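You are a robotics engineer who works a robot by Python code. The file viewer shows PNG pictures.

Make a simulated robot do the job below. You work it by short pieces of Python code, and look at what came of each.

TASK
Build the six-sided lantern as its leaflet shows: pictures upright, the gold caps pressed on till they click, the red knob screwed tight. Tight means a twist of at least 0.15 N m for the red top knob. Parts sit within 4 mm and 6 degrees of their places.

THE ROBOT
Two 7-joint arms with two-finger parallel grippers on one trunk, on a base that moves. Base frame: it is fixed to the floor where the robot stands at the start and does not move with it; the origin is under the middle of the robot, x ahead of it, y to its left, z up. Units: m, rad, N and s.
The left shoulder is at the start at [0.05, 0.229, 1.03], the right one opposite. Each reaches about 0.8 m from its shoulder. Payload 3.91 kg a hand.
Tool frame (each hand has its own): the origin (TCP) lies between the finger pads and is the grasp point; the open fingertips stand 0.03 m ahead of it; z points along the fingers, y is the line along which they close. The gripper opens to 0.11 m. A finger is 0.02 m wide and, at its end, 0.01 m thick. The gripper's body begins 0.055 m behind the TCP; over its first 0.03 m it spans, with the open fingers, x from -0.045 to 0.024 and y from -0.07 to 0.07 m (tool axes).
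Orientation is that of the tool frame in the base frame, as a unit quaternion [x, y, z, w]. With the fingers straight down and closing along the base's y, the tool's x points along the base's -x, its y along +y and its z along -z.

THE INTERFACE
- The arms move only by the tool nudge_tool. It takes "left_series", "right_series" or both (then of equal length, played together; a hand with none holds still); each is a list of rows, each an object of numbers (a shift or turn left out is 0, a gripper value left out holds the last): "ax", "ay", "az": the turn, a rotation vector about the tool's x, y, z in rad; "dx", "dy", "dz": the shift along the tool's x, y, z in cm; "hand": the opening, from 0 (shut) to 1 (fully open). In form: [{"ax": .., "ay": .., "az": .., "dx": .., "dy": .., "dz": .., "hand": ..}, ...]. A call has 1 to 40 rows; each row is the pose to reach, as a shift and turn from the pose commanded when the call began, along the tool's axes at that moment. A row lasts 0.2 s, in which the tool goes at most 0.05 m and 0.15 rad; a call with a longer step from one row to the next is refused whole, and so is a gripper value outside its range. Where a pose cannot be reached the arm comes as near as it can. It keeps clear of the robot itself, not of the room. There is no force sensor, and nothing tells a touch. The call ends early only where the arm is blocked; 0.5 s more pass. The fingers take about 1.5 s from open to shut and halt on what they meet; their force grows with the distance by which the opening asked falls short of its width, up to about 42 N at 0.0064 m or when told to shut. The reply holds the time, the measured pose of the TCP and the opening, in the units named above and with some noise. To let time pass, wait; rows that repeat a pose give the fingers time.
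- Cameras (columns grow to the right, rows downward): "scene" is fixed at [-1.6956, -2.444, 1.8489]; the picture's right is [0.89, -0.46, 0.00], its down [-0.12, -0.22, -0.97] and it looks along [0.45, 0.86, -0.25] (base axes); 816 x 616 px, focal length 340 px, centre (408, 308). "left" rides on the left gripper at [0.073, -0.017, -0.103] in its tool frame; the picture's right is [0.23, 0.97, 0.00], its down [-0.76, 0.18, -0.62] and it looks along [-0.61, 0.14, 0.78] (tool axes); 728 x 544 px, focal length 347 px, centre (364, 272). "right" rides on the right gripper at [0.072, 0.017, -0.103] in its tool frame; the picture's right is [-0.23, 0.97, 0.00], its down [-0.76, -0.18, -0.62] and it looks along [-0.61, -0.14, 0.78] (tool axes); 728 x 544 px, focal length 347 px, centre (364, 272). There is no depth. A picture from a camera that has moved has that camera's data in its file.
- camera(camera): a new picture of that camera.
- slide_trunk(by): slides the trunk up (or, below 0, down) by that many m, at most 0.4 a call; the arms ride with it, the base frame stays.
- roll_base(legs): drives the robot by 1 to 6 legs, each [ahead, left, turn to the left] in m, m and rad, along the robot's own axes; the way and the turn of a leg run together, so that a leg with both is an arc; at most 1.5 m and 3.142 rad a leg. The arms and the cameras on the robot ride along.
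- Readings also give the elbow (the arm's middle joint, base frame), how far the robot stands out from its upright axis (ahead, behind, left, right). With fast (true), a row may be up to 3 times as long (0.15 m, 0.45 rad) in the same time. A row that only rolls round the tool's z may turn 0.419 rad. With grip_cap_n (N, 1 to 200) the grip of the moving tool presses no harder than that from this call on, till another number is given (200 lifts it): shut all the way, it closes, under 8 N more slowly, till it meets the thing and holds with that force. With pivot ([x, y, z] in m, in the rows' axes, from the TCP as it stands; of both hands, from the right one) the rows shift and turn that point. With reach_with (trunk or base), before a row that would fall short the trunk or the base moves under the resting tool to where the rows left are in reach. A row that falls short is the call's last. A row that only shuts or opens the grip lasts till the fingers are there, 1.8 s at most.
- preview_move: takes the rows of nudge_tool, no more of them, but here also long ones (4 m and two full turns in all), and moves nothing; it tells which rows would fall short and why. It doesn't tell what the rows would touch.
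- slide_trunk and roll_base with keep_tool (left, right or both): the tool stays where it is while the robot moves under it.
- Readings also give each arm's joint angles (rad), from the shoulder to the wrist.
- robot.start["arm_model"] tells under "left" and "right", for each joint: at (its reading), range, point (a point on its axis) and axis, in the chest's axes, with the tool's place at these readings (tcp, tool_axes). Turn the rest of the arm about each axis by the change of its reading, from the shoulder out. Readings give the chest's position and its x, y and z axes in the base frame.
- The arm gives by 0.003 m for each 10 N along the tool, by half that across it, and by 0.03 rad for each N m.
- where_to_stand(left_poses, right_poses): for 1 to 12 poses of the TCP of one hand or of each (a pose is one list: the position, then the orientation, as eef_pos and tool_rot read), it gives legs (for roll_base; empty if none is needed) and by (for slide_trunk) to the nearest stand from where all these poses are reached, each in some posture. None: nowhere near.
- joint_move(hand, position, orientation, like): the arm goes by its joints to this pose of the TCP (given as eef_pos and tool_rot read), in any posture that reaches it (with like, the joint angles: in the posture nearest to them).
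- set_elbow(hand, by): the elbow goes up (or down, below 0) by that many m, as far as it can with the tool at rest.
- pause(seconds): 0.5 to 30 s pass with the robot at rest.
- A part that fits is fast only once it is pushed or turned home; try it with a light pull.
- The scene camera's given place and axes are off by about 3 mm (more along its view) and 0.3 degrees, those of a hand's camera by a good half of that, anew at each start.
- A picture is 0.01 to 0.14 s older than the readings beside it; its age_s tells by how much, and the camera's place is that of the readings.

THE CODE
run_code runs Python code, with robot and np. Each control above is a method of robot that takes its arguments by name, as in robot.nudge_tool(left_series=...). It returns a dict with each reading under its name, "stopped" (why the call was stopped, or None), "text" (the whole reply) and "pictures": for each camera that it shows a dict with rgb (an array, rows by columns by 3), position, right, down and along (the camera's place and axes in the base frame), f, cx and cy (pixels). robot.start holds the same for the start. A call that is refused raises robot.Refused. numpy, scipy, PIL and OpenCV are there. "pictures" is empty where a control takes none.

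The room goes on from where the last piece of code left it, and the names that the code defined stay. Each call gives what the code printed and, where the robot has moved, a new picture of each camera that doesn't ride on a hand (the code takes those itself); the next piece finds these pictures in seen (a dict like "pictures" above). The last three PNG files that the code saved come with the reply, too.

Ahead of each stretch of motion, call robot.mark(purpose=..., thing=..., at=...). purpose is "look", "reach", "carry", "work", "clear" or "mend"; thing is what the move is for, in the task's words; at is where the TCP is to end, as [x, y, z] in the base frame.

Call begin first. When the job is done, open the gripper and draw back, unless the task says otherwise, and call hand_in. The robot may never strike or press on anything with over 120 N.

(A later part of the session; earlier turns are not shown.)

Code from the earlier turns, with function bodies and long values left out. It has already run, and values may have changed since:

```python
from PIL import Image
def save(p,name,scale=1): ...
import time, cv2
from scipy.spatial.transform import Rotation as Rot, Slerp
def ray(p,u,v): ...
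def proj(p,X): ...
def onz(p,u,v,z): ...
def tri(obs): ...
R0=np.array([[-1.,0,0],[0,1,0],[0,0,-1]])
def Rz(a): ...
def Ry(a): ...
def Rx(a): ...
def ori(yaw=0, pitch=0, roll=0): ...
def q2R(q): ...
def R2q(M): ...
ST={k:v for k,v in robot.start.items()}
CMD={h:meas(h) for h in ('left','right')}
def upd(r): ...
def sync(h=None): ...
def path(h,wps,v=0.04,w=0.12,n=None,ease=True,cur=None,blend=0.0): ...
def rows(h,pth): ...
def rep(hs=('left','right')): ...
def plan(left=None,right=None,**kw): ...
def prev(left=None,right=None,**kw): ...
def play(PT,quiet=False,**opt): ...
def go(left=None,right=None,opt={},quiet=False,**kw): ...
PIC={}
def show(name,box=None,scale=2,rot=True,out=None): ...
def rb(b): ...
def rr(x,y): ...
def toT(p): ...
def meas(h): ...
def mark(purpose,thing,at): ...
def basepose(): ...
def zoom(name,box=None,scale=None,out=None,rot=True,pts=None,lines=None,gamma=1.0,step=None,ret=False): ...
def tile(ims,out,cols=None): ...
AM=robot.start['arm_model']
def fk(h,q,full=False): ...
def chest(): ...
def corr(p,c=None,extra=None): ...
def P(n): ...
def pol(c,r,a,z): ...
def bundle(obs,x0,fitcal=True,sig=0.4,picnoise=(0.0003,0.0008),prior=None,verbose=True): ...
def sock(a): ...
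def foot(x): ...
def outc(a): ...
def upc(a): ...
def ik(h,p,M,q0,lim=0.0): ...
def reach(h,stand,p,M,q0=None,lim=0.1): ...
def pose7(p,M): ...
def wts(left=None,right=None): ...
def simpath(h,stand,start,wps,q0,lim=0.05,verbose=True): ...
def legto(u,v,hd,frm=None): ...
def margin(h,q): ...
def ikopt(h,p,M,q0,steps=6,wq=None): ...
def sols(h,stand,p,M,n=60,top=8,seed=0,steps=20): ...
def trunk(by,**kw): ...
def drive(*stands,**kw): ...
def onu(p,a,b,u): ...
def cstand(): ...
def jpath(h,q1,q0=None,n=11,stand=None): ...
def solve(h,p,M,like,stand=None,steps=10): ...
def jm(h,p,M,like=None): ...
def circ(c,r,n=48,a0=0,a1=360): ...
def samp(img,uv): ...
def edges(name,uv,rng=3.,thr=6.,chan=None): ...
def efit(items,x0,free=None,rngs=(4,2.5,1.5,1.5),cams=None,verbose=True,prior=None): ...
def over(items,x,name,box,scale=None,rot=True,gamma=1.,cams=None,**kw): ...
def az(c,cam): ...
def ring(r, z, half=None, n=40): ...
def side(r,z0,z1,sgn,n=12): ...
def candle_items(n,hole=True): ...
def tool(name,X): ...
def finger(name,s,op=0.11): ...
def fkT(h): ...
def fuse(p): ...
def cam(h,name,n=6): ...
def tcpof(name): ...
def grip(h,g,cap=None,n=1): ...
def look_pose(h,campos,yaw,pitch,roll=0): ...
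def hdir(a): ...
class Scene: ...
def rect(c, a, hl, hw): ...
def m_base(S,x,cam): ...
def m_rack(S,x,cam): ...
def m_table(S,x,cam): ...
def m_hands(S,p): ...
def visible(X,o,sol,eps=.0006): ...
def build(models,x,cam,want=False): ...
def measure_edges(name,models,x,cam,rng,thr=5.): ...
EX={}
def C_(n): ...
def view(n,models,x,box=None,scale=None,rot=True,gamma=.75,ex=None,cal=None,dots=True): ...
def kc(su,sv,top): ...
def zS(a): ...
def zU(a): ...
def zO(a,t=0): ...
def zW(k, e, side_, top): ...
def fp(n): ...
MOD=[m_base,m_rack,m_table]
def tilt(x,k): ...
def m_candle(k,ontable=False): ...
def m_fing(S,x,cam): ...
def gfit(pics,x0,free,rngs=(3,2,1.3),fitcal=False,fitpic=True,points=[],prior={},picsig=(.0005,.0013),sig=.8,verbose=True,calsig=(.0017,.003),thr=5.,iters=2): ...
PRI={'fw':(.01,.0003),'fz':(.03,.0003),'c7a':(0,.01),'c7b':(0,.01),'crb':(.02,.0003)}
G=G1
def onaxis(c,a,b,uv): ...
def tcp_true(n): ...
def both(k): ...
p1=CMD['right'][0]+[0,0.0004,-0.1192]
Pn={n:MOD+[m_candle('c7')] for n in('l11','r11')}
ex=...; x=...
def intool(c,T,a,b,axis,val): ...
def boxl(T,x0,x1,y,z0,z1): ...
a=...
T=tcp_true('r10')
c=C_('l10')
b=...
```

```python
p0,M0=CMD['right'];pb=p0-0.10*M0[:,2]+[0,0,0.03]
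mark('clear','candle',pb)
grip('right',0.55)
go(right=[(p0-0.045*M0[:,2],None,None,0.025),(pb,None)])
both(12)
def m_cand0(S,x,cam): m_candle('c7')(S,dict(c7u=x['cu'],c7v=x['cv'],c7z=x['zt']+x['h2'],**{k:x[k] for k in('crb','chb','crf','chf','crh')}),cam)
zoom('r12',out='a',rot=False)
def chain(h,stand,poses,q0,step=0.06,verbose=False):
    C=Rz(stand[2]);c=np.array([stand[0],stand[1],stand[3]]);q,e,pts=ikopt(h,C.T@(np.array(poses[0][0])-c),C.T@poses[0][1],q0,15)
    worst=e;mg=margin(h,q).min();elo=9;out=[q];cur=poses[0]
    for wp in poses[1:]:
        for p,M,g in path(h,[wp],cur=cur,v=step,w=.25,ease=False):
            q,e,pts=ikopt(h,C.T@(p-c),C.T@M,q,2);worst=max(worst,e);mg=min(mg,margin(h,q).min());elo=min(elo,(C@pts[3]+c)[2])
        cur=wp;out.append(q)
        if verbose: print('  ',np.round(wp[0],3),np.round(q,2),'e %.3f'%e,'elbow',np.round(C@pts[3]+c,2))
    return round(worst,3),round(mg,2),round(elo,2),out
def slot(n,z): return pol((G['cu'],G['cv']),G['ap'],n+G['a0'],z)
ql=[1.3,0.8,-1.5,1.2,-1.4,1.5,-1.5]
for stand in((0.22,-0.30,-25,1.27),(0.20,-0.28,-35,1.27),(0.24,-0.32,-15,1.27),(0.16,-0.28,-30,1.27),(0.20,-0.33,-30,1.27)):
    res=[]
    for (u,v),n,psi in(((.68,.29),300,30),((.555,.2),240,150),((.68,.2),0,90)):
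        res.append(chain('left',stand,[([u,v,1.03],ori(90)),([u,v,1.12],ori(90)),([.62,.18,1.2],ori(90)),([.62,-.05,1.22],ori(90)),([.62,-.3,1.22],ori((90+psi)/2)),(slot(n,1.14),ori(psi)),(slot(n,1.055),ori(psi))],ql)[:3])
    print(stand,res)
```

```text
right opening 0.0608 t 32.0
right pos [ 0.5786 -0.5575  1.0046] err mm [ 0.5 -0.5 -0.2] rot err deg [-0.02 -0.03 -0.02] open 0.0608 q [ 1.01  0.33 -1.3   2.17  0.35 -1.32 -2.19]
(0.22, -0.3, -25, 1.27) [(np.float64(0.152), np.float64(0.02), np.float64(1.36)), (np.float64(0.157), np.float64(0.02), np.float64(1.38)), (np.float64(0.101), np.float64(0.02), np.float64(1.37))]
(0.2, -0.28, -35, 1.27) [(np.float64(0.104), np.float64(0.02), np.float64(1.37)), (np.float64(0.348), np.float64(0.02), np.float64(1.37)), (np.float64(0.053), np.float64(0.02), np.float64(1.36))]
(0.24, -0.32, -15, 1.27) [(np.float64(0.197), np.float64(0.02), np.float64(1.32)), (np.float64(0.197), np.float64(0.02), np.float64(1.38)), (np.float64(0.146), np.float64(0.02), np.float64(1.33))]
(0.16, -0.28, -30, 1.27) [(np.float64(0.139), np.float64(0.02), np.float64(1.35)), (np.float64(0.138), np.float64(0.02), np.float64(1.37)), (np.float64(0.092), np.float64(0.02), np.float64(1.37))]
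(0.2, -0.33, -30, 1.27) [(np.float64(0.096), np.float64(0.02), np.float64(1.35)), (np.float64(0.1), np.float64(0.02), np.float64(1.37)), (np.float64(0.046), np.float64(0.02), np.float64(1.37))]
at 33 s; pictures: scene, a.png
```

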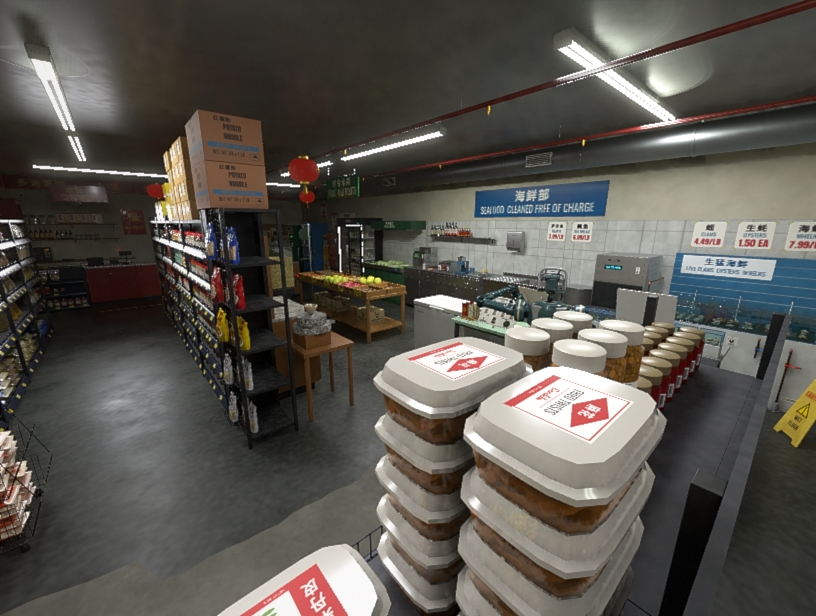

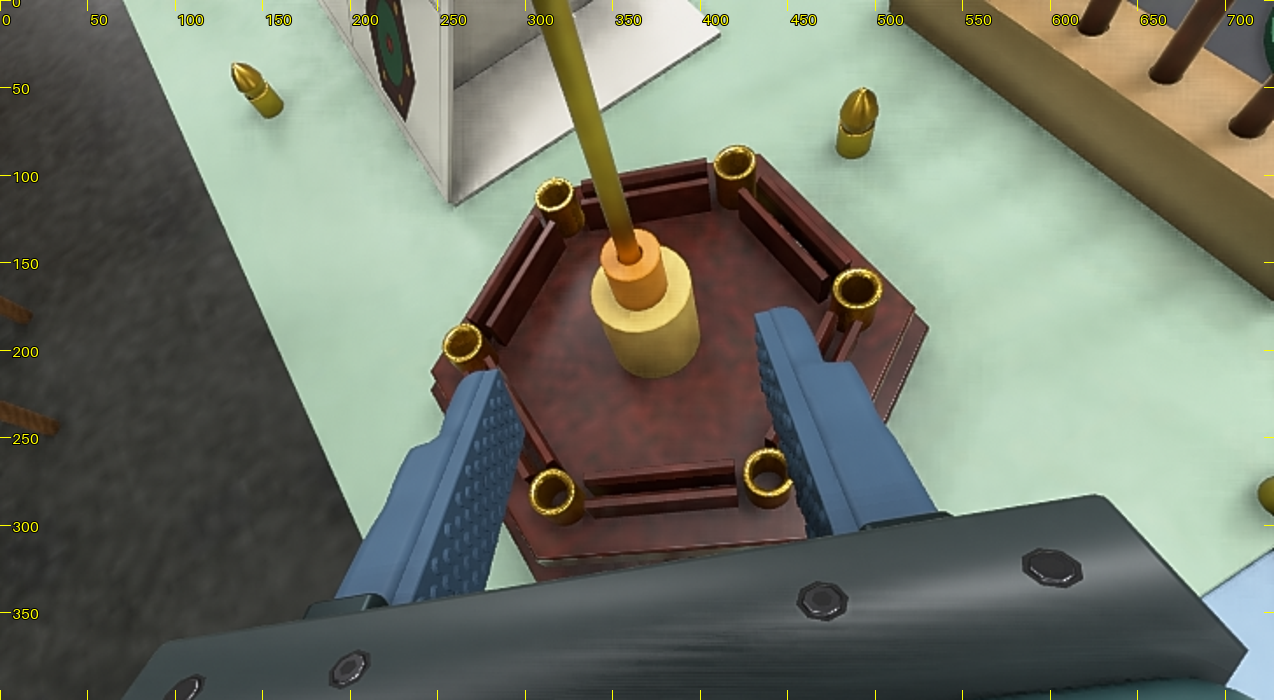

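```python
stand=(0.20,-0.33,-30,1.27)
for ql in([1.3,0.8,-1.5,1.2,-1.4,1.5,-1.5],[0.3,1.3,-0.3,1.0,-1.4,1.5,-1.5]):
  print(chain('left',stand,[([.68,.2,1.03],ori(90)),([.68,.2,1.12],ori(90)),([.62,.18,1.2],ori(90)),([.62,-.05,1.22],ori(90)),([.62,-.3,1.22],ori(90)),(slot(0,1.14),ori(90)),(slot(0,1.055),ori(90))],ql,verbose=True)[:3])
for p in([.68,.29,1.03],[.555,.2,1.03],[.62,-.05,1.22],slot(0,1.055),slot(240,1.055)):
    print(p);sols('left',stand,p,ori(90),n=25)
```

```text
[0.68 0.2  1.12] [ 0.73  2.18 -1.24  1.46 -1.06  1.25 -1.77] e 0.000 elbow [0.4  0.12 1.39]
   [0.62 0.18 1.2 ] [ 0.97  2.38 -1.15  1.65 -1.15  1.52 -1.69] e 0.000 elbow [0.32 0.13 1.4 ]
   [ 0.62 -0.05  1.22] [ 0.89  2.2  -0.66  2.19 -1.07  1.6  -0.87] e 0.000 elbow [0.38 0.13 1.39]
   [ 0.62 -0.3   1.22] [-0.42  2.28  0.71  2.13 -0.94  1.37 -0.16] e 0.000 elbow [ 0.56 -0.01  1.46]
   [ 0.694 -0.468  1.14 ] [-1.13  2.55  1.17  1.67 -1.23  1.36 -0.07] e 0.027 elbow [ 0.65 -0.14  1.38]
   [ 0.694 -0.468  1.055] [-1.13  2.55  0.95  1.76 -1.26  1.09 -0.06] e 0.046 elbow [ 0.65 -0.14  1.37]
(np.float64(0.046), np.float64(0.02), np.float64(1.37))
   [0.68 0.2  1.12] [ 0.59  2.21 -1.23  1.45 -0.95  1.18 -1.82] e 0.000 elbow [0.41 0.11 1.41]
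   [0.62 0.18 1.2 ] [ 0.85  2.42 -1.16  1.65 -1.06  1.43 -1.74] e 0.000 elbow [0.33 0.11 1.42]
   [ 0.62 -0.05  1.22] [ 0.89  2.2  -0.66  2.19 -1.07  1.6  -0.87] e 0.000 elbow [0.38 0.13 1.39]
   [ 0.62 -0.3   1.22] [-0.42  2.28  0.71  2.13 -0.94  1.37 -0.16] e 0.000 elbow [ 0.56 -0.01  1.46]
   [ 0.694 -0.468  1.14 ] [-1.13  2.55  1.17  1.67 -1.23  1.36 -0.07] e 0.027 elbow [ 0.65 -0.14  1.38]
   [ 0.694 -0.468  1.055] [-1.13  2.55  0.95  1.76 -1.26  1.09 -0.06] e 0.046 elbow [ 0.65 -0.14  1.37]
(np.float64(0.046), np.float64(0.02), np.float64(1.37))
[0.68, 0.29, 1.03]
  m 0.63 [ 0.57  1.94 -1.49  1.01 -0.74  1.08 -2.18] elbow [0.464 0.124 1.349]
  m 0.61 [ 1.59  0.98  1.76  1.01 -1.69 -1.4   0.11] elbow [ 0.627 -0.002  1.268]
  m 0.33 [-0.83  2.06 -1.28  1.01 -2.48 -1.06  0.32] elbow [0.585 0.038 1.354]
  m 0.30 [ 2.56  1.11  1.86  1.01  0.39  1.   -2.71] elbow [0.563 0.056 1.367]
  m 0.27 [-0.79  1.1   1.28  1.01 -2.08  1.74 -2.07] elbow [0.428 0.132 1.179]
  m 0.24 [-0.74  1.09  1.28  1.01  1.01 -1.76  1.06] elbow [0.43  0.129 1.173]
  m 0.12 [ 0.79  0.94  1.56  1.01  2.32  1.84 -2.89] elbow [0.592 0.01  1.153]
[0.555, 0.2, 1.03]
  m 0.71 [ 1.86  0.75  1.72  1.8  -1.71 -1.2  -0.41] elbow [ 0.649 -0.065  1.327]
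  m 0.28 [1.81 0.74 1.72 1.8  1.46 1.23 2.73] elbow [ 0.651 -0.067  1.319]
  m 0.23 [-0.55  2.34 -1.51  1.8  -2.3  -0.7  -0.14] elbow [ 0.568 -0.004  1.441]
  m 0.22 [ 0.44  2.35 -1.66  1.8  -0.66  0.63 -2.12] elbow [0.4   0.091 1.453]
  m 0.20 [ 0.69  2.37 -1.69  1.8   2.18 -0.77  1.22] elbow [0.357 0.111 1.428]
  m 0.15 [-0.81  2.35 -1.47  1.8   1.09  0.86  2.85] elbow [ 0.604 -0.028  1.41 ]
  m 0.14 [-1.01  0.61  1.45  1.8  -1.98  1.87 -1.81] elbow [0.278 0.114 1.14 ]
  m 0.13 [-1.02  0.61  1.45  1.8   1.17 -1.86  1.34] elbow [0.277 0.115 1.142]
[0.62, -0.05, 1.22]
  m 0.33 [ 0.89  2.2  -0.66  2.19  2.07 -1.6   2.27] elbow [0.379 0.129 1.391]
  m 0.33 [ 0.89  2.2  -0.66  2.19 -1.07  1.6  -0.87] elbow [0.379 0.129 1.39 ]
  m 0.20 [ 2.68 -0.21  1.92  2.19  0.58  1.06 -2.54] elbow [ 0.459 -0.267  1.542]
  m 0.18 [ 1.86 -0.22  1.26  2.19 -2.02 -1.7   0.05] elbow [ 0.587 -0.345  1.363]
[ 0.6936 -0.4675  1.055 ]
  m 0.58 [ 1.64  0.54 -1.75  1.58 -1.51  1.43 -0.02] elbow [ 0.668 -0.171  1.285]
[ 0.5831 -0.5314  1.055 ]
  m 0.62 [ 1.68  0.3  -1.78  1.68 -1.49  1.39  0.31] elbow [ 0.655 -0.244  1.298]
  m 0.18 [ 1.6   0.31 -1.69  1.68  1.59 -1.46 -2.83] elbow [ 0.657 -0.242  1.277]
at 33 s; pictures: none, as the robot has not moved
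```

```python
Z0={}
for h in('left','right'):
    p,M,pts,axs=fk(h,np.zeros(7),True);Z0[h]=(p,M,pts,axs);print(h,p,np.round(M,3).tolist());print(np.round(np.hstack([pts,axs]),4))
```

```text
left [ 0.0501  0.2291 -0.8   ] [[-1.0, 0.0, 0.0], [0.0, 1.0, 0.0], [-0.0, 0.0, -1.0]]
[[ 0.05    0.1646  0.      0.     -1.      0.    ]
 [ 0.05    0.229   0.      1.      0.      0.0001]
 [ 0.05    0.229  -0.093  -0.0001 -0.0001  1.    ]
 [ 0.07    0.2291 -0.31    0.     -1.     -0.    ]
 [ 0.05    0.2291 -0.406  -0.0001 -0.0001  1.    ]
 [ 0.05    0.2291 -0.61   -0.0001 -1.     -0.0001]
 [ 0.05    0.2291 -0.665  -0.0001 -0.0001  1.    ]]
right [ 0.0499 -0.2291 -0.8001] [[-1.0, 0.0, -0.0], [0.0, 1.0, -0.0], [0.0, -0.0, -1.0]]
[[ 0.05   -0.1646  0.      0.     -1.      0.    ]
 [ 0.05   -0.229   0.     -1.      0.     -0.    ]
 [ 0.05   -0.229  -0.093   0.     -0.0001 -1.    ]
 [ 0.07   -0.2291 -0.31   -0.0001 -1.      0.0001]
 [ 0.0499 -0.2291 -0.4061 -0.0001 -0.0001 -1.    ]
 [ 0.0499 -0.2291 -0.6101 -0.0001 -1.      0.0002]
 [ 0.0499 -0.2291 -0.6651 -0.0002 -0.0001 -1.    ]]
at 33 s; pictures: none, as the robot has not moved
```

```python
RG=np.array(AM['left']['range']);PH=np.radians(np.arange(0,360,4))
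def allik(h,stand,p,M):
    s=1 if h=='left' else -1;C=Rz(stand[2]);c=np.array([stand[0],stand[1],stand[3]]);S=np.array([.05,s*.229,0])
    Mc=C.T@M;w=C.T@(np.array(p)-c)-.19*Mc[:,2]-S;d=np.linalg.norm(w)
    l1=np.hypot(.02,.31);l2=np.hypot(.02,.30);cs=(d*d-l1*l1-l2*l2)/(2*l1*l2)
    if abs(cs)>1: return np.zeros((0,7)),np.zeros((0,3))
    q4=np.arccos(cs)+np.arctan(.02/.31)+np.arctan(.02/.30)
    R4=Ry(-np.degrees(q4));w0=np.array([.02,0,-.31])+R4@np.array([-.02,0,-.30])
    A=Rot.align_vectors([w/d],[w0/d])[0].as_matrix();U=Rot.from_rotvec(PH[:,None]*w/d).as_matrix()@A
    a=Rot.from_matrix(U).as_euler('YXZ');sh=[np.stack([-a[:,0],s*a[:,1],s*a[:,2]],1),np.stack([-(a[:,0]+np.pi),s*(np.pi-a[:,1]),s*(a[:,2]+np.pi)],1)]
    b=Rot.from_matrix((U@R4).transpose(0,2,1)@Mc@R0.T).as_euler('ZYZ');wr=[np.stack([s*b[:,0],-b[:,1],s*b[:,2]],1),np.stack([s*(b[:,0]+np.pi),b[:,1],s*(b[:,2]+np.pi)],1)]
    Q=np.vstack([np.hstack([x,np.full((len(PH),1),q4),y]) for x in sh for y in wr]);Q=(Q+np.pi)%(2*np.pi)-np.pi
    E=np.tile((U@np.array([.02,0,-.31])+S)@C.T+c,(4,1));ok=((Q>RG[:,0])&(Q<RG[:,1])).all(1)
    return Q[ok],E[ok]
def mgs(Q): return np.minimum(Q-RG[:,0],RG[:,1]-Q).min(1)
def dp(h,stand,poses,q0=None,step=.04,dq=.33,verbose=False,zmin=1.0):
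    pts=[poses[0]];idx=[0]
    for a,b in zip(poses[:-1],poses[1:]): pts+=path(h,[b],cur=a[:2],v=step,w=.15,ease=False);idx.append(len(pts)-1)
    Ls=[];val=None
    for i,pp in enumerate(pts):
        Q,E=allik(h,stand,pp[0],pp[1]);k=E[:,2]>zmin;Q,E=Q[k],E[k]
        if len(Q)==0: return (-1,i,np.round(pp[0],2))
        m=mgs(Q)
        if val is None:
            val=m.copy();back=None;cost=-m*.05
            if q0 is not None: val[np.abs(Q-q0).max(1)>dq]=-1
        else:
            D=np.abs(Q[:,None]-Ls[-1][0][None]);Vv=np.where(D.max(2)<dq,np.minimum(val[None],m[:,None]),-1);sc=Vv-1e-3*(cost[None]+(D**2).sum(2))
            back=sc.argmax(1);r=np.arange(len(Q));val=Vv[r,back];cost=cost[back]+(D**2).sum(2)[r,back]-.05*m
        if val.max()<0: return (-1,i,np.round(pp[0],2))
        Ls.append((Q,E,back))
    j=int(np.argmax(val-1e-3*cost));best=val[j];tr=[]
    for Q,E,back in Ls[::-1]:
        tr.append((Q[j],E[j]));j=back[j] if back is not None else 0
    tr=tr[::-1]
    if verbose:
        for i in idx: print('  ',np.round(pts[i][0],3),np.round(tr[i][0],2),'elbow',np.round(tr[i][1],2))
    return (round(float(best),2),tr[0][0],tr[-1][0])
Q,E=allik('right',cstand(),*meas('right'));print(np.abs(Q-ST['right_joint angles']).max(1).min())
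def ppath(u,v,n,psi,psi0=90,uu=.63,zz=1.22): return [([u,v,1.03],ori(psi0)),([u,v,1.10],ori(psi0)),([uu,.17,zz],ori(psi0)),([uu,-.05,zz],ori(psi0)),([uu,-.3,zz],ori((psi0+psi)/2)),(slot(n,1.14),ori(psi)),(slot(n,1.055),ori(psi))]
import itertools,warnings;warnings.filterwarnings('ignore')
t0=time.time();out=[]
for su,sv,hd,z in itertools.product((.24,.30,.36),(-.13,-.07),(-35,-20,-5),(1.2,1.27)):
    c=np.array([su,sv])-Rz(hd)[:2,:2]@[.05,.229]
    if c[0]>.26: continue
    st=(c[0],c[1],hd,z);r=[dp('left',st,ppath(*a))[0] for a in((.68,.29,300,30),(.555,.2,240,150),(.68,.2,0,90))];out.append((min(r),np.round(st,3),r))
for o in sorted(out,key=lambda o:-o[0])[:8]: print(o)
print(time.time()-t0)
```

```text
0.004463102343739145
(-1, array([  0.068,  -0.289, -35.   ,   1.2  ]), [-1, -1, 0.06])
(-1, array([  0.068,  -0.289, -35.   ,   1.27 ]), [-1, -1, 0.04])
(-1, array([  0.115,  -0.328, -20.   ,   1.2  ]), [-1, -1, -1])
(-1, array([  0.115,  -0.328, -20.   ,   1.27 ]), [-1, -1, -1])
(-1, array([ 0.17 , -0.354, -5.   ,  1.2  ]), [-1, 0.02, 0.13])
(-1, array([ 0.17 , -0.354, -5.   ,  1.27 ]), [-1, 0.18, 0.21])
(-1, array([  0.068,  -0.229, -35.   ,   1.2  ]), [-1, -1, -1])
(-1, array([  0.068,  -0.229, -35.   ,   1.27 ]), [-1, -1, -1])
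9.458759069442749
at 33 s; pictures: none, as the robot has not moved
```

```python
print('freezer far corner',tri([(C_('l1'),*rr(291,640)),(C_('l2'),582,178),(C_('l3'),513,215)]))
print('table corner',onz(C_('r7'),116,23,.851))
sc=toT(dict(seen['scene']))
Image.fromarray(sc['rgb']).crop((400,280,520,370)).resize((1200,900),Image.BICUBIC).save('s.png')
def best(h,st,p,psi,br=-1,zmin=1.0):
    Q,E=allik(h,st,p,ori(psi) if np.isscalar(psi) else psi);k=(Q[:,5]*br>0)&(E[:,2]>zmin)&(Q[:,1]<1.45)&(Q[:,2]<.5);Q,E=Q[k],E[k]
    if len(Q)==0: return -1,None,None
    i=mgs(Q).argmax();return round(float(mgs(Q)[i]),2),np.round(Q[i],2),np.round(E[i],2)
for st in((.15,.03,20,1.27),(.16,.0,30,1.27),(.18,-.02,30,1.27),(.13,.06,15,1.27)):
    print(st,'L',[best('left',st,[u,v,z],-90)[0] for u,v in((.685,.29),(.62,.29),(.555,.2),(.615,.2),(.675,.2)) for z in(1.03,1.12)],'R',[best('right',st,[u,v,z],90)[0] for u,v in((.565,.29),(.555,.2),(.615,.2),(.675,.2)) for z in(1.03,1.12)])
for st in((.18,-.47,0,1.27),(.22,-.47,0,1.27)):
  for h in('left','right'):
    print(st,h,{n:[(ps,min(best(h,st,slot(n,z),ps)[0] for z in(1.055,1.14))) for ps in((n+90+180)%360-180,(n-90+180)%360-180)] for n in range(0,360,60)})
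```

```text
freezer far corner (array([1.2584, 0.4295, 0.8448]), [array([-0.4, -0.1]), array([0.3, 0.4]), array([ 0.1, -0.2])])
table corner [0.4463 0.3737 0.851 ]
(0.15, 0.03, 20, 1.27) L [0.53, 0.52, 0.66, 0.61, 0.68, 0.66, 0.58, 0.56, 0.4, 0.41] R [0.28, 0.28, 0.58, 0.57, 0.58, 0.56, 0.53, 0.52]
(0.16, 0.0, 30, 1.27) L [0.23, 0.23, 0.55, 0.54, 0.57, 0.56, 0.42, 0.42, 0.17, 0.18] R [0.43, 0.43, 0.69, 0.66, 0.69, 0.62, 0.67, 0.6]
(0.18, -0.02, 30, 1.27) L [0.38, 0.39, 0.63, 0.61, 0.65, 0.63, 0.51, 0.5, 0.31, 0.31] R [0.35, 0.35, 0.63, 0.62, 0.66, 0.64, 0.65, 0.61]
(0.13, 0.06, 15, 1.27) L [0.56, 0.54, 0.66, 0.61, 0.68, 0.65, 0.59, 0.57, 0.42, 0.42] R [0.25, 0.25, 0.56, 0.56, 0.54, 0.53, 0.46, 0.45]
(0.18, -0.47, 0, 1.27) left {0: [(90, 0.42), (-90, 0.53)], 60: [(150, 0.47), (-30, 0.61)], 120: [(-150, 0.62), (30, 0.62)], 180: [(-90, 0.62), (90, 0.15)], 240: [(-30, 0.48), (150, 0.48)], 300: [(30, 0.42), (-150, 0.42)]}
(0.18, -0.47, 0, 1.27) right {0: [(90, 0.52), (-90, 0.42)], 60: [(150, 0.4), (-30, 0.4)], 120: [(-150, 0.47), (30, 0.47)], 180: [(-90, 0.15), (90, 0.64)], 240: [(-30, 0.63), (150, 0.63)], 300: [(30, 0.61), (-150, 0.48)]}
(0.22, -0.47, 0, 1.27) left {0: [(90, 0.31), (-90, 0.59)], 60: [(150, 0.57), (-30, 0.65)], 120: [(-150, 0.47), (30, 0.47)], 180: [(-90, 0.49), (90, 0.14)], 240: [(-30, 0.49), (150, 0.49)], 300: [(30, 0.46), (-150, 0.46)]}
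(0.22, -0.47, 0, 1.27) right {0: [(90, 0.58), (-90, 0.32)], 60: [(150, 0.45), (-30, 0.45)], 120: [(-150, 0.48), (30, 0.48)], 180: [(-90, 0.13), (90, 0.5)], 240: [(-30, 0.48), (150, 0.48)], 300: [(30, 0.64), (-150, 0.58)]}
at 33 s; pictures: s.png
```

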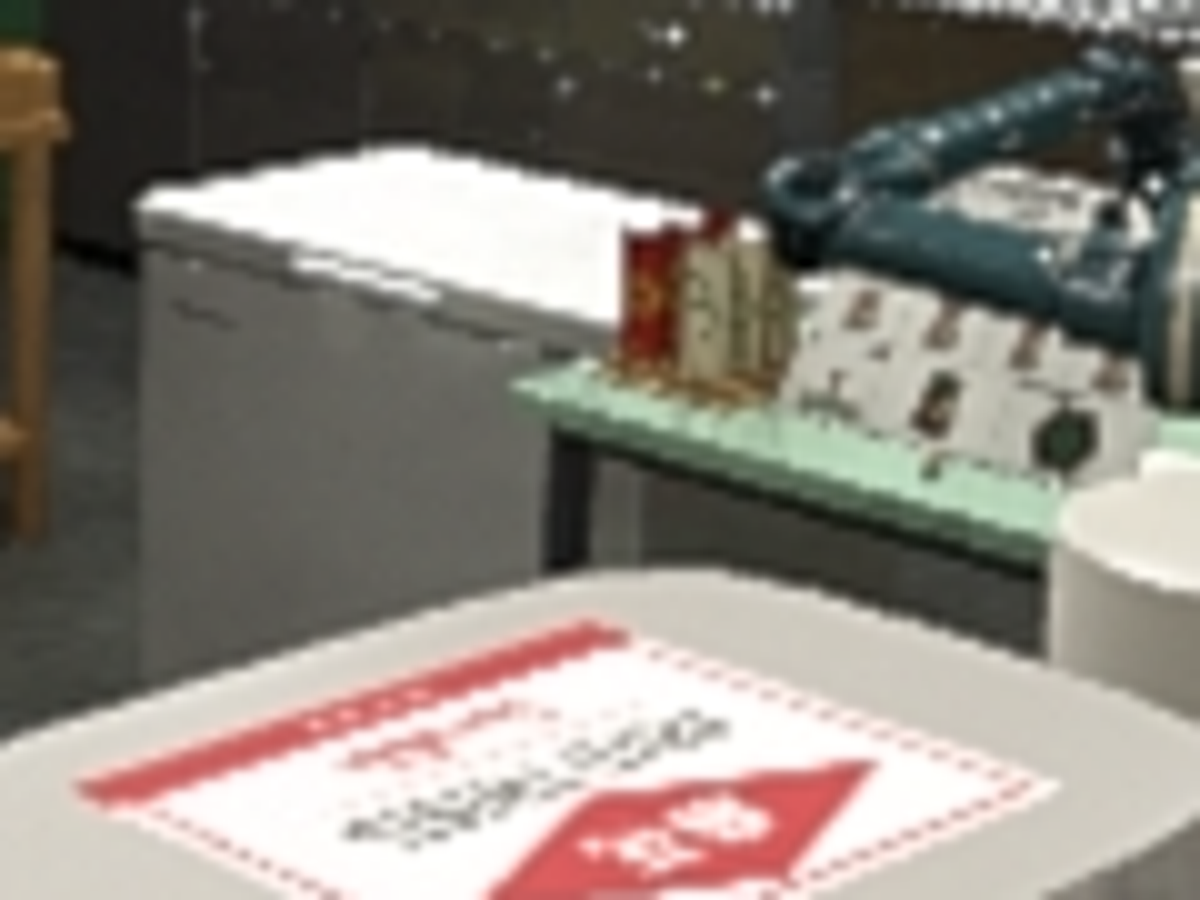

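```python
SR=(0.14,0.06,20);SL=(0.19,-0.47,0)
def carry_to(st,p,M):  # where a pose, wanted at stand st, lies at the present stand
    b=basepose();D=Rz(b[2]-st[2]);return D@(np.array(p)-[st[0],st[1],0])+[b[0],b[1],0],D@M
p,M=carry_to(SR,[0.52,0.06,1.20-.10],ori(75));print(p)
wr=[([0.57,-0.67,1.07],ori(68,28,-95),0.3),(p,M,0.3)]
prev(right=wr)
mark('reach','red panels',[0.52,0.06,1.20])
go(right=wr)
trunk(0.10)
drive(SR)
rep();both(13)
zoom('l13',out='a');zoom('r13',out='b')
```

```text
[ 0.6192 -0.7703  1.1   ]
every row is in reach
right pos [ 0.6194 -0.7705  1.0997] err mm [ 0.1 -0.2 -0.3] rot err deg [ 0.07  0.32 -0.1 ] open 0.0329 q [ 1.76  0.72 -1.36  2.07  1.86 -1.78  0.44]
trunk None [0.4124, -0.7251, 1.2692]
base None [ 0.1353  0.051  20.3461] stands out [0.426, 0.295, 0.597, 0.481]
left pos [0.3971 0.3996 1.2521] err mm [0. 0. 0.] rot err deg [0. 0. 0.] open 0.1096 q [ 2.22  1.44 -1.69  2.33 -1.27  1.23 -2.94]
right pos [0.52   0.0529 1.2002] err mm [0. 0. 0.] rot err deg [0. 0. 0.] open 0.0329 q [ 1.77  0.72 -1.38  2.07  1.87 -1.78  0.44]
at 49 s; pictures: scene, a.png, b.png
```

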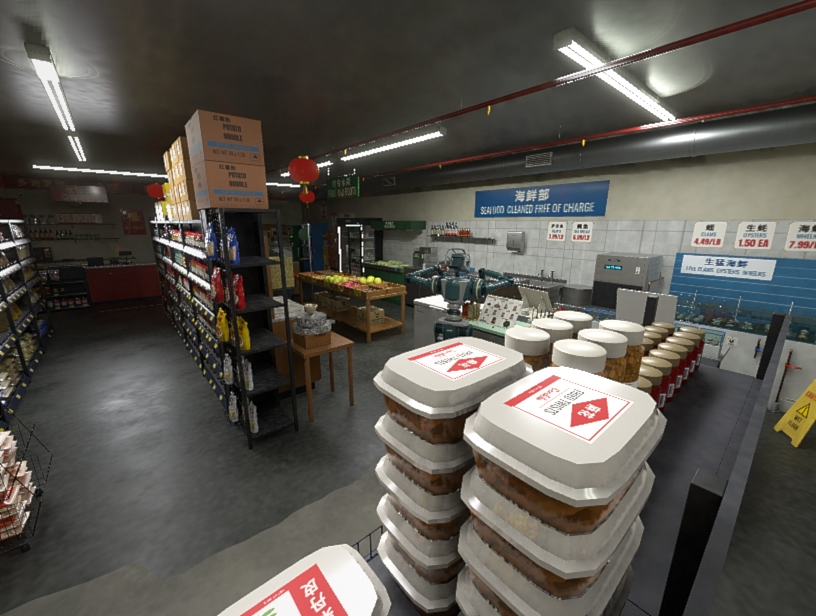

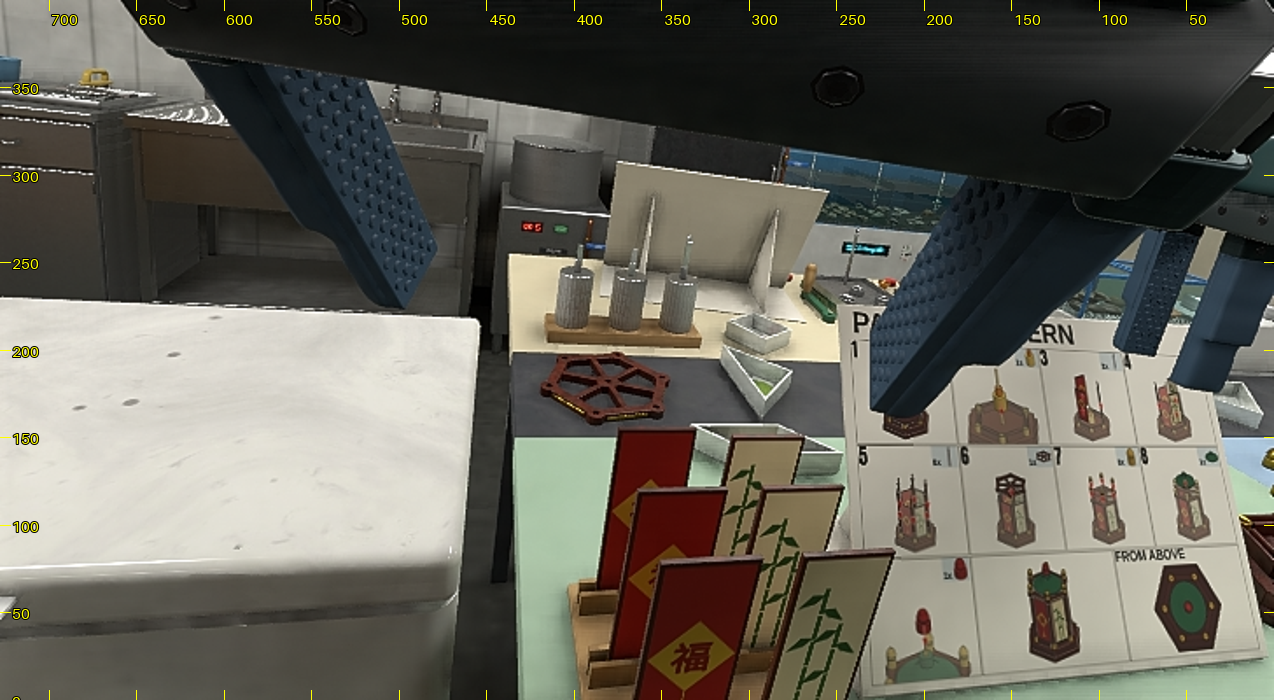

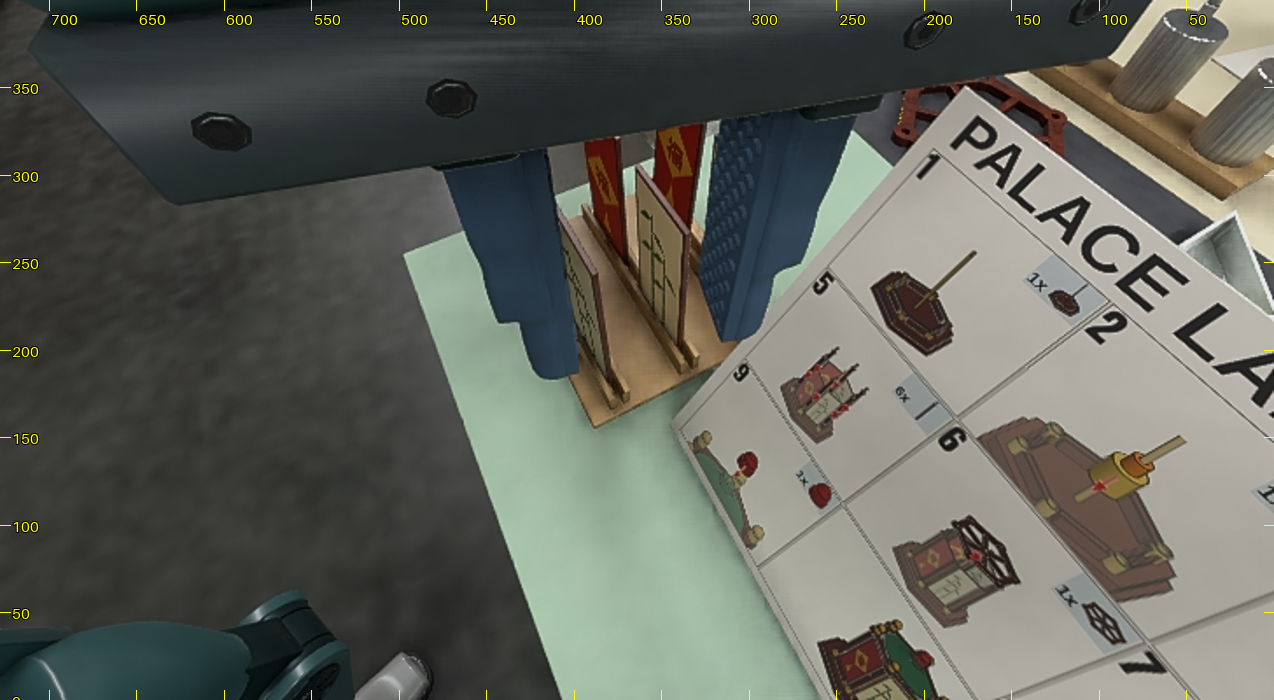

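```python
zoom('l13',(205,0,415,170),6,out='a',gamma=.75)
zoom('r13',(310,150,420,340),5,out='b',gamma=.75)
tile([zoom('l13',(120,10,180,90),8,ret=True),zoom('r13',(150,0,280,70),6,ret=True)],'c')
```

```text
at 49 s; pictures: a.png, b.png, c.png
```

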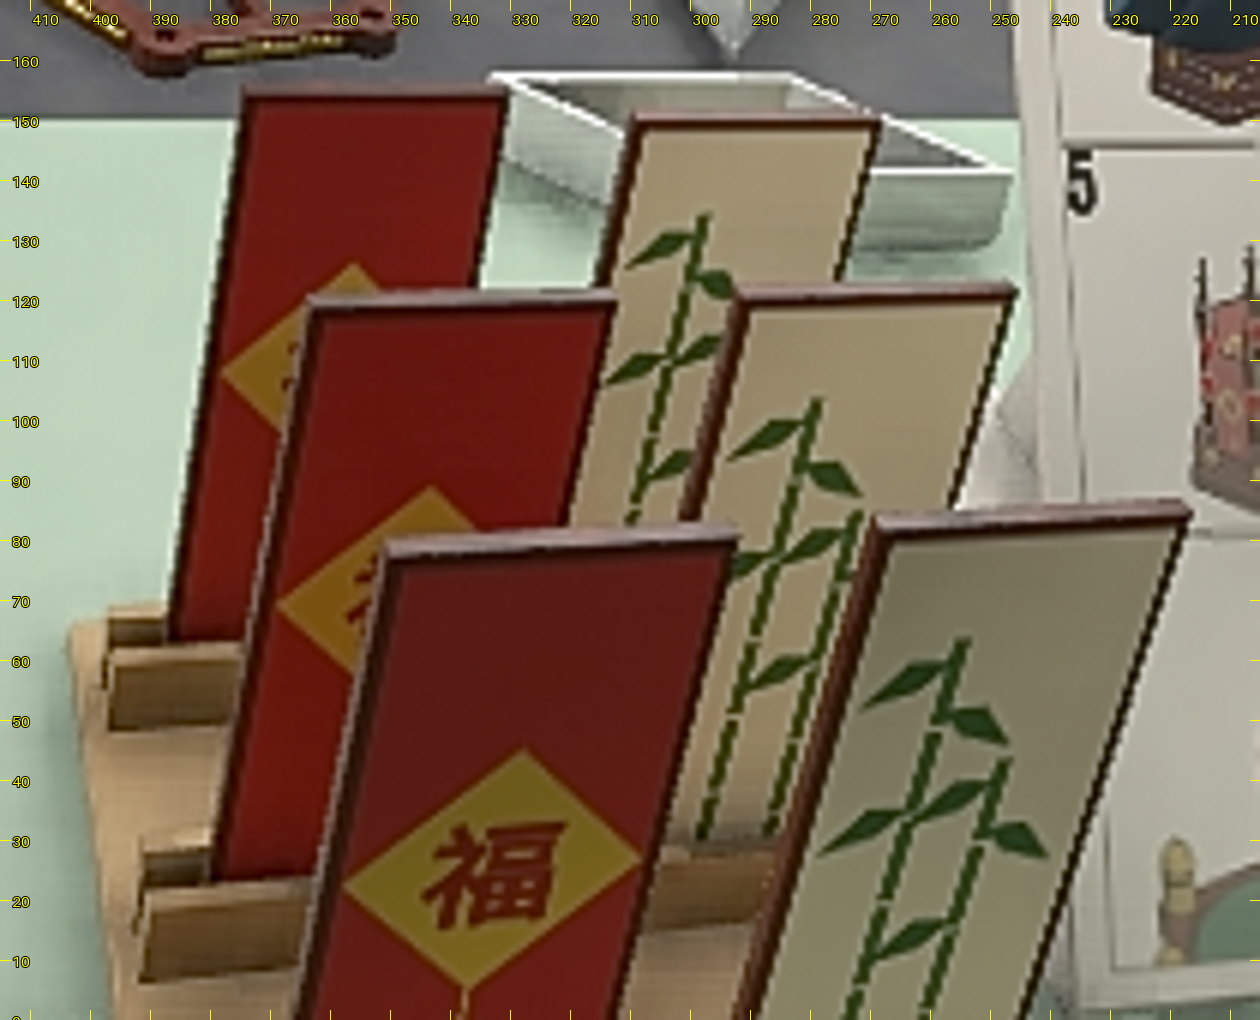

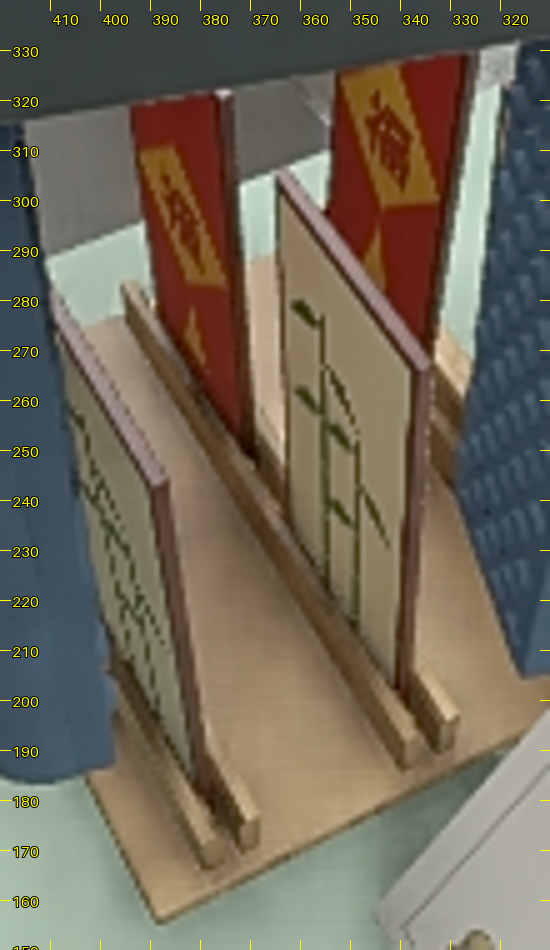

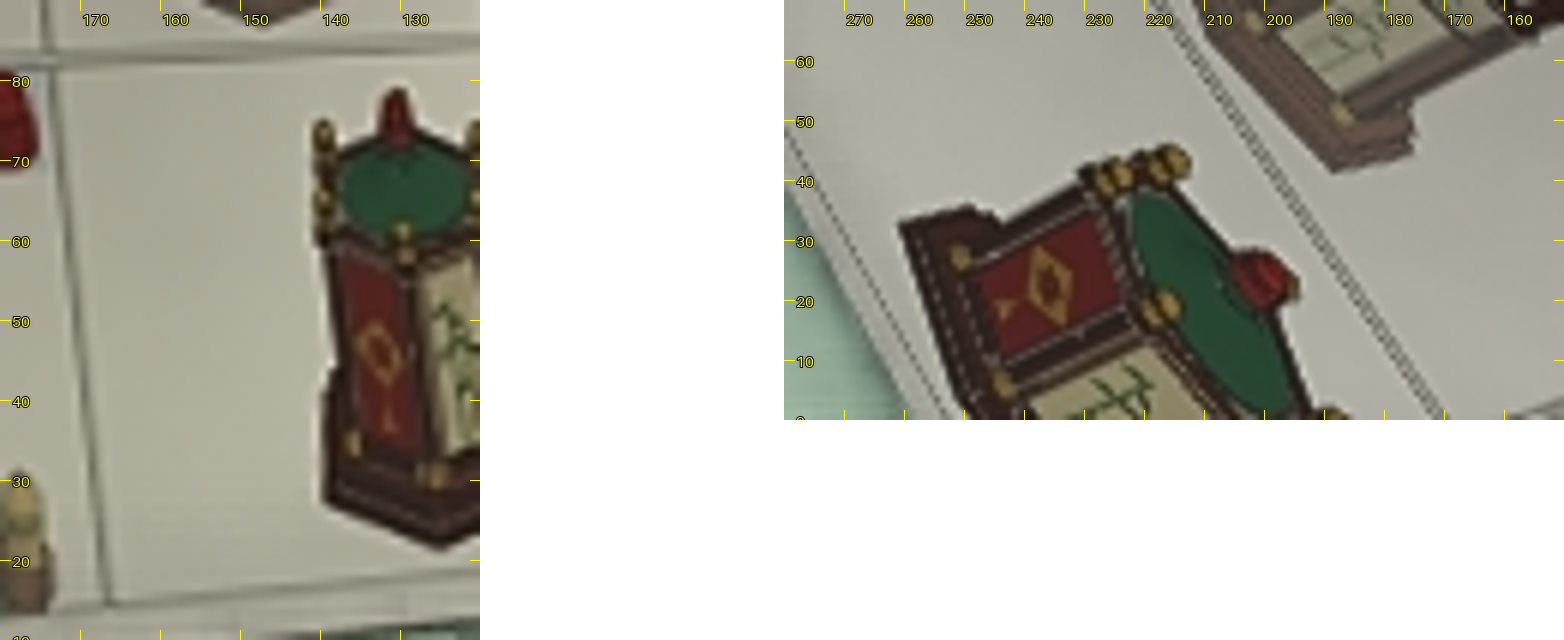

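```python
def panelT(x,k):  # origin: middle of the top edge; local x = normal, y = along the width
    return np.array([x[k+'u'],x[k+'v'],x[k+'z']]),Rz(x[k+'y'])@Ry(x[k+'l'])@Rx(x[k+'r'])
def m_panel(k):
    def f(S,x,cam): S.prism(rect((0,0),0,x['pw']/2,x['pt']/2),-x['ph'],0,[12,0,12,0],'panel',vert=24,T=panelT(x,k))
    return f
def pc(k,sy,sx=-1,bot=0): return lambda x:panelT(x,k)[1]@np.array([sx*x['pt']/2,sy*x['pw']/2,-bot*x['ph']])+panelT(x,k)[0]
def m_table2(S,x,cam):
    M=Rz(x['ta']);z=x['zt'];f=lambda u,v:M@np.array([u,v+.5,0])+[0,-.5,z]
    S.seg(f(x['uf'],.36),f(x['uf'],-1.5),120,'table',0);S.seg(f(x['ug'],.36),f(x['ug'],-1.0),80,'table',0)
    S.seg(f(x['uf'],x['vb']),f(x['ug'],x['vb']),40,'table');S.seg(f(x['uf'],x['vl']),f(1.1,x['vl']),50,'table',.02)
    if S.want:
        S.solid([[0.55,.85],[.80,.85],[.76,1.115]],-.14,.29,(np.zeros(3),np.array([[1.,0,0],[0,0,-1],[0,1,0]])))
        S.solid(rect((.61,.25),0,.105,.085),.85,.877)
G.update(pw=.064,ph=.16,pt=.004,vl=.3737)
RK={'R2':(.685,.29),'R1':(.625,.29),'R0':(.565,.29),'B2':(.675,.2),'B1':(.615,.2),'B0':(.555,.2)}
for k,(u,v) in RK.items(): G.update({k+'u':u,k+'v':v,k+'z':1.02,k+'y':0.,k+'l':0.,k+'r':0.})
pp=[('l13',pc(k,s),uv) for k,s,uv in(('R2',1,(374.7,154)),('R2',-1,(330,154.3)),('R1',1,(363,119.2)),('R1',-1,(312,120.2)),('R0',1,(350.3,77.8)),('R0',-1,(292,80.3)),('B2',1,(309.5,149.8)),('B2',-1,(268,149.5)),('B1',1,(292,120.5)),('B1',-1,(245,121.3)),('B0',1,(268.2,81.5)),('B0',-1,(216,84.5)))]
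pp+=[('r13',pc('B0',-1),(390.3,243)),('r13',pc('B1',-1),(337.5,266.5)),('r13',pc('B1',1),(365,304.5)),('l0',pc('B2',-1),(629.5,335.5),1),('l0',pc('B2',1),(689,335.5),1),('l0',pc('B1',-1),(660,292.5),1),('l0',pc('R2',-1),(709,342),1),('l1',pc('R2',-1),(714.5,170),1),('l1',pc('B2',-1),(631,155),1),('l1',pc('B2',1),(698.5,161),1)]
fr=[k+c for k in RK for c in 'uvzy']+['pw']
pri={k+'y':(0,1.) for k in RK};pri.update({k+'z':(1.0165,.0015) for k in RK})
x,_,ex=gfit({n:[] for n in('l13','r13','l0','l1')},G,fr,points=pp,prior=pri,rngs=(6,3,2))
for k in RK: x[k+'l']=np.degrees((x[k+'u']-{'0':.56,'1':.62,'2':.68}[k[1]])/.16)
RM=[m_table2]+[m_panel(k) for k in RK]
pri.update({k+'l':(x[k+'l'],2.) for k in RK});pri['pt']=(.004,.0005)
x,_,ex=gfit({n:RM for n in('l13','r13','l0','l1','l2')},x,fr+[k+'l' for k in RK]+['pt','vl'],points=pp,prior=pri,rngs=(3,2,1.5,1.2),verbose=2)
view('l13',RM,x,(205,0,415,170),5,ex=ex).save('a.png');tile([view('r13',RM,x,(310,150,420,340),4,ex=ex),view('l0',RM,x,(540,140,728,360),4,ex=ex)],'b')
```

```text
R2u=0.6844(0.9) R2v=0.2869(0.7) R2z=1.0184(0.7) R2y=0.2808(687.1) R1u=0.6165(1.8) R1v=0.2851(1.0) R1z=1.0171(1.3) R1y=-0.3647(599.0) R0u=0.5558(1.4) R0v=0.2853(0.9) R0z=1.0167(1.3) R0y=-0.6185(487.7) B2u=0.6733(0.8) B2v=0.1966(0.6) B2z=1.0188(0.6) B2y=-0.1255(565.2) B1u=0.6129(0.6) B1v=0.1965(0.6) B1z=1.0193(0.6) B1y=-0.8079(383.5) B0u=0.5520(0.6) B0v=0.1966(0.6) B0z=1.0199(0.6) B0y=0.0368(443.5) pw=0.0635(0.3)
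l13(24, 0.1)  r13(6, 0.35)  l0(8, 0.35)  l1(6, 1.03)
R2u=0.6843(0.5) R2v=0.2854(0.4) R2z=1.0190(0.4) R2y=0.5503(519.9) R1u=0.6148(0.5) R1v=0.2844(0.4) R1z=1.0188(0.5) R1y=-0.3455(489.0) R0u=0.5553(0.7) R0v=0.2842(0.5) R0z=1.0175(0.7) R0y=-0.6565(384.2) B2u=0.6721(0.4) B2v=0.1960(0.4) B2z=1.0207(0.4) B2y=-0.0800(250.1) B1u=0.6115(0.3) B1v=0.1958(0.4) B1z=1.0210(0.3) B1y=-0.2194(189.5) B0u=0.5510(0.3) B0v=0.1960(0.4) B0z=1.0215(0.4) B0y=0.0168(191.8) pw=0.0636(0.2) R2l=2.0720(464.1) R1l=-1.5669(279.4) R0l=-1.3622(355.0) B2l=-1.6943(242.8) B1l=-1.8283(136.3) B0l=-1.9452(141.1) pt=0.0035(0.1) vl=0.3761(0.6)
l13(417, 0.24)[0.5, -0.4, 0.2, -1.1, 1.0, -0.3]  r13(148, 0.27)[-0.0, -0.5, -0.2, 1.1, 0.7, 0.2]  l0(288, 0.14)[-0.1, 0.1, -0.0, 0.1, -0.5, 0.6]  l1(188, 0.21)[-0.0, -0.2, -0.2, -0.4, 0.6, -0.6]  l2(136, 0.19)[-0.0, 0.0, -0.2, -0.4, 0.3, 0.7]
at 49 s; pictures: a.png, b.png
```

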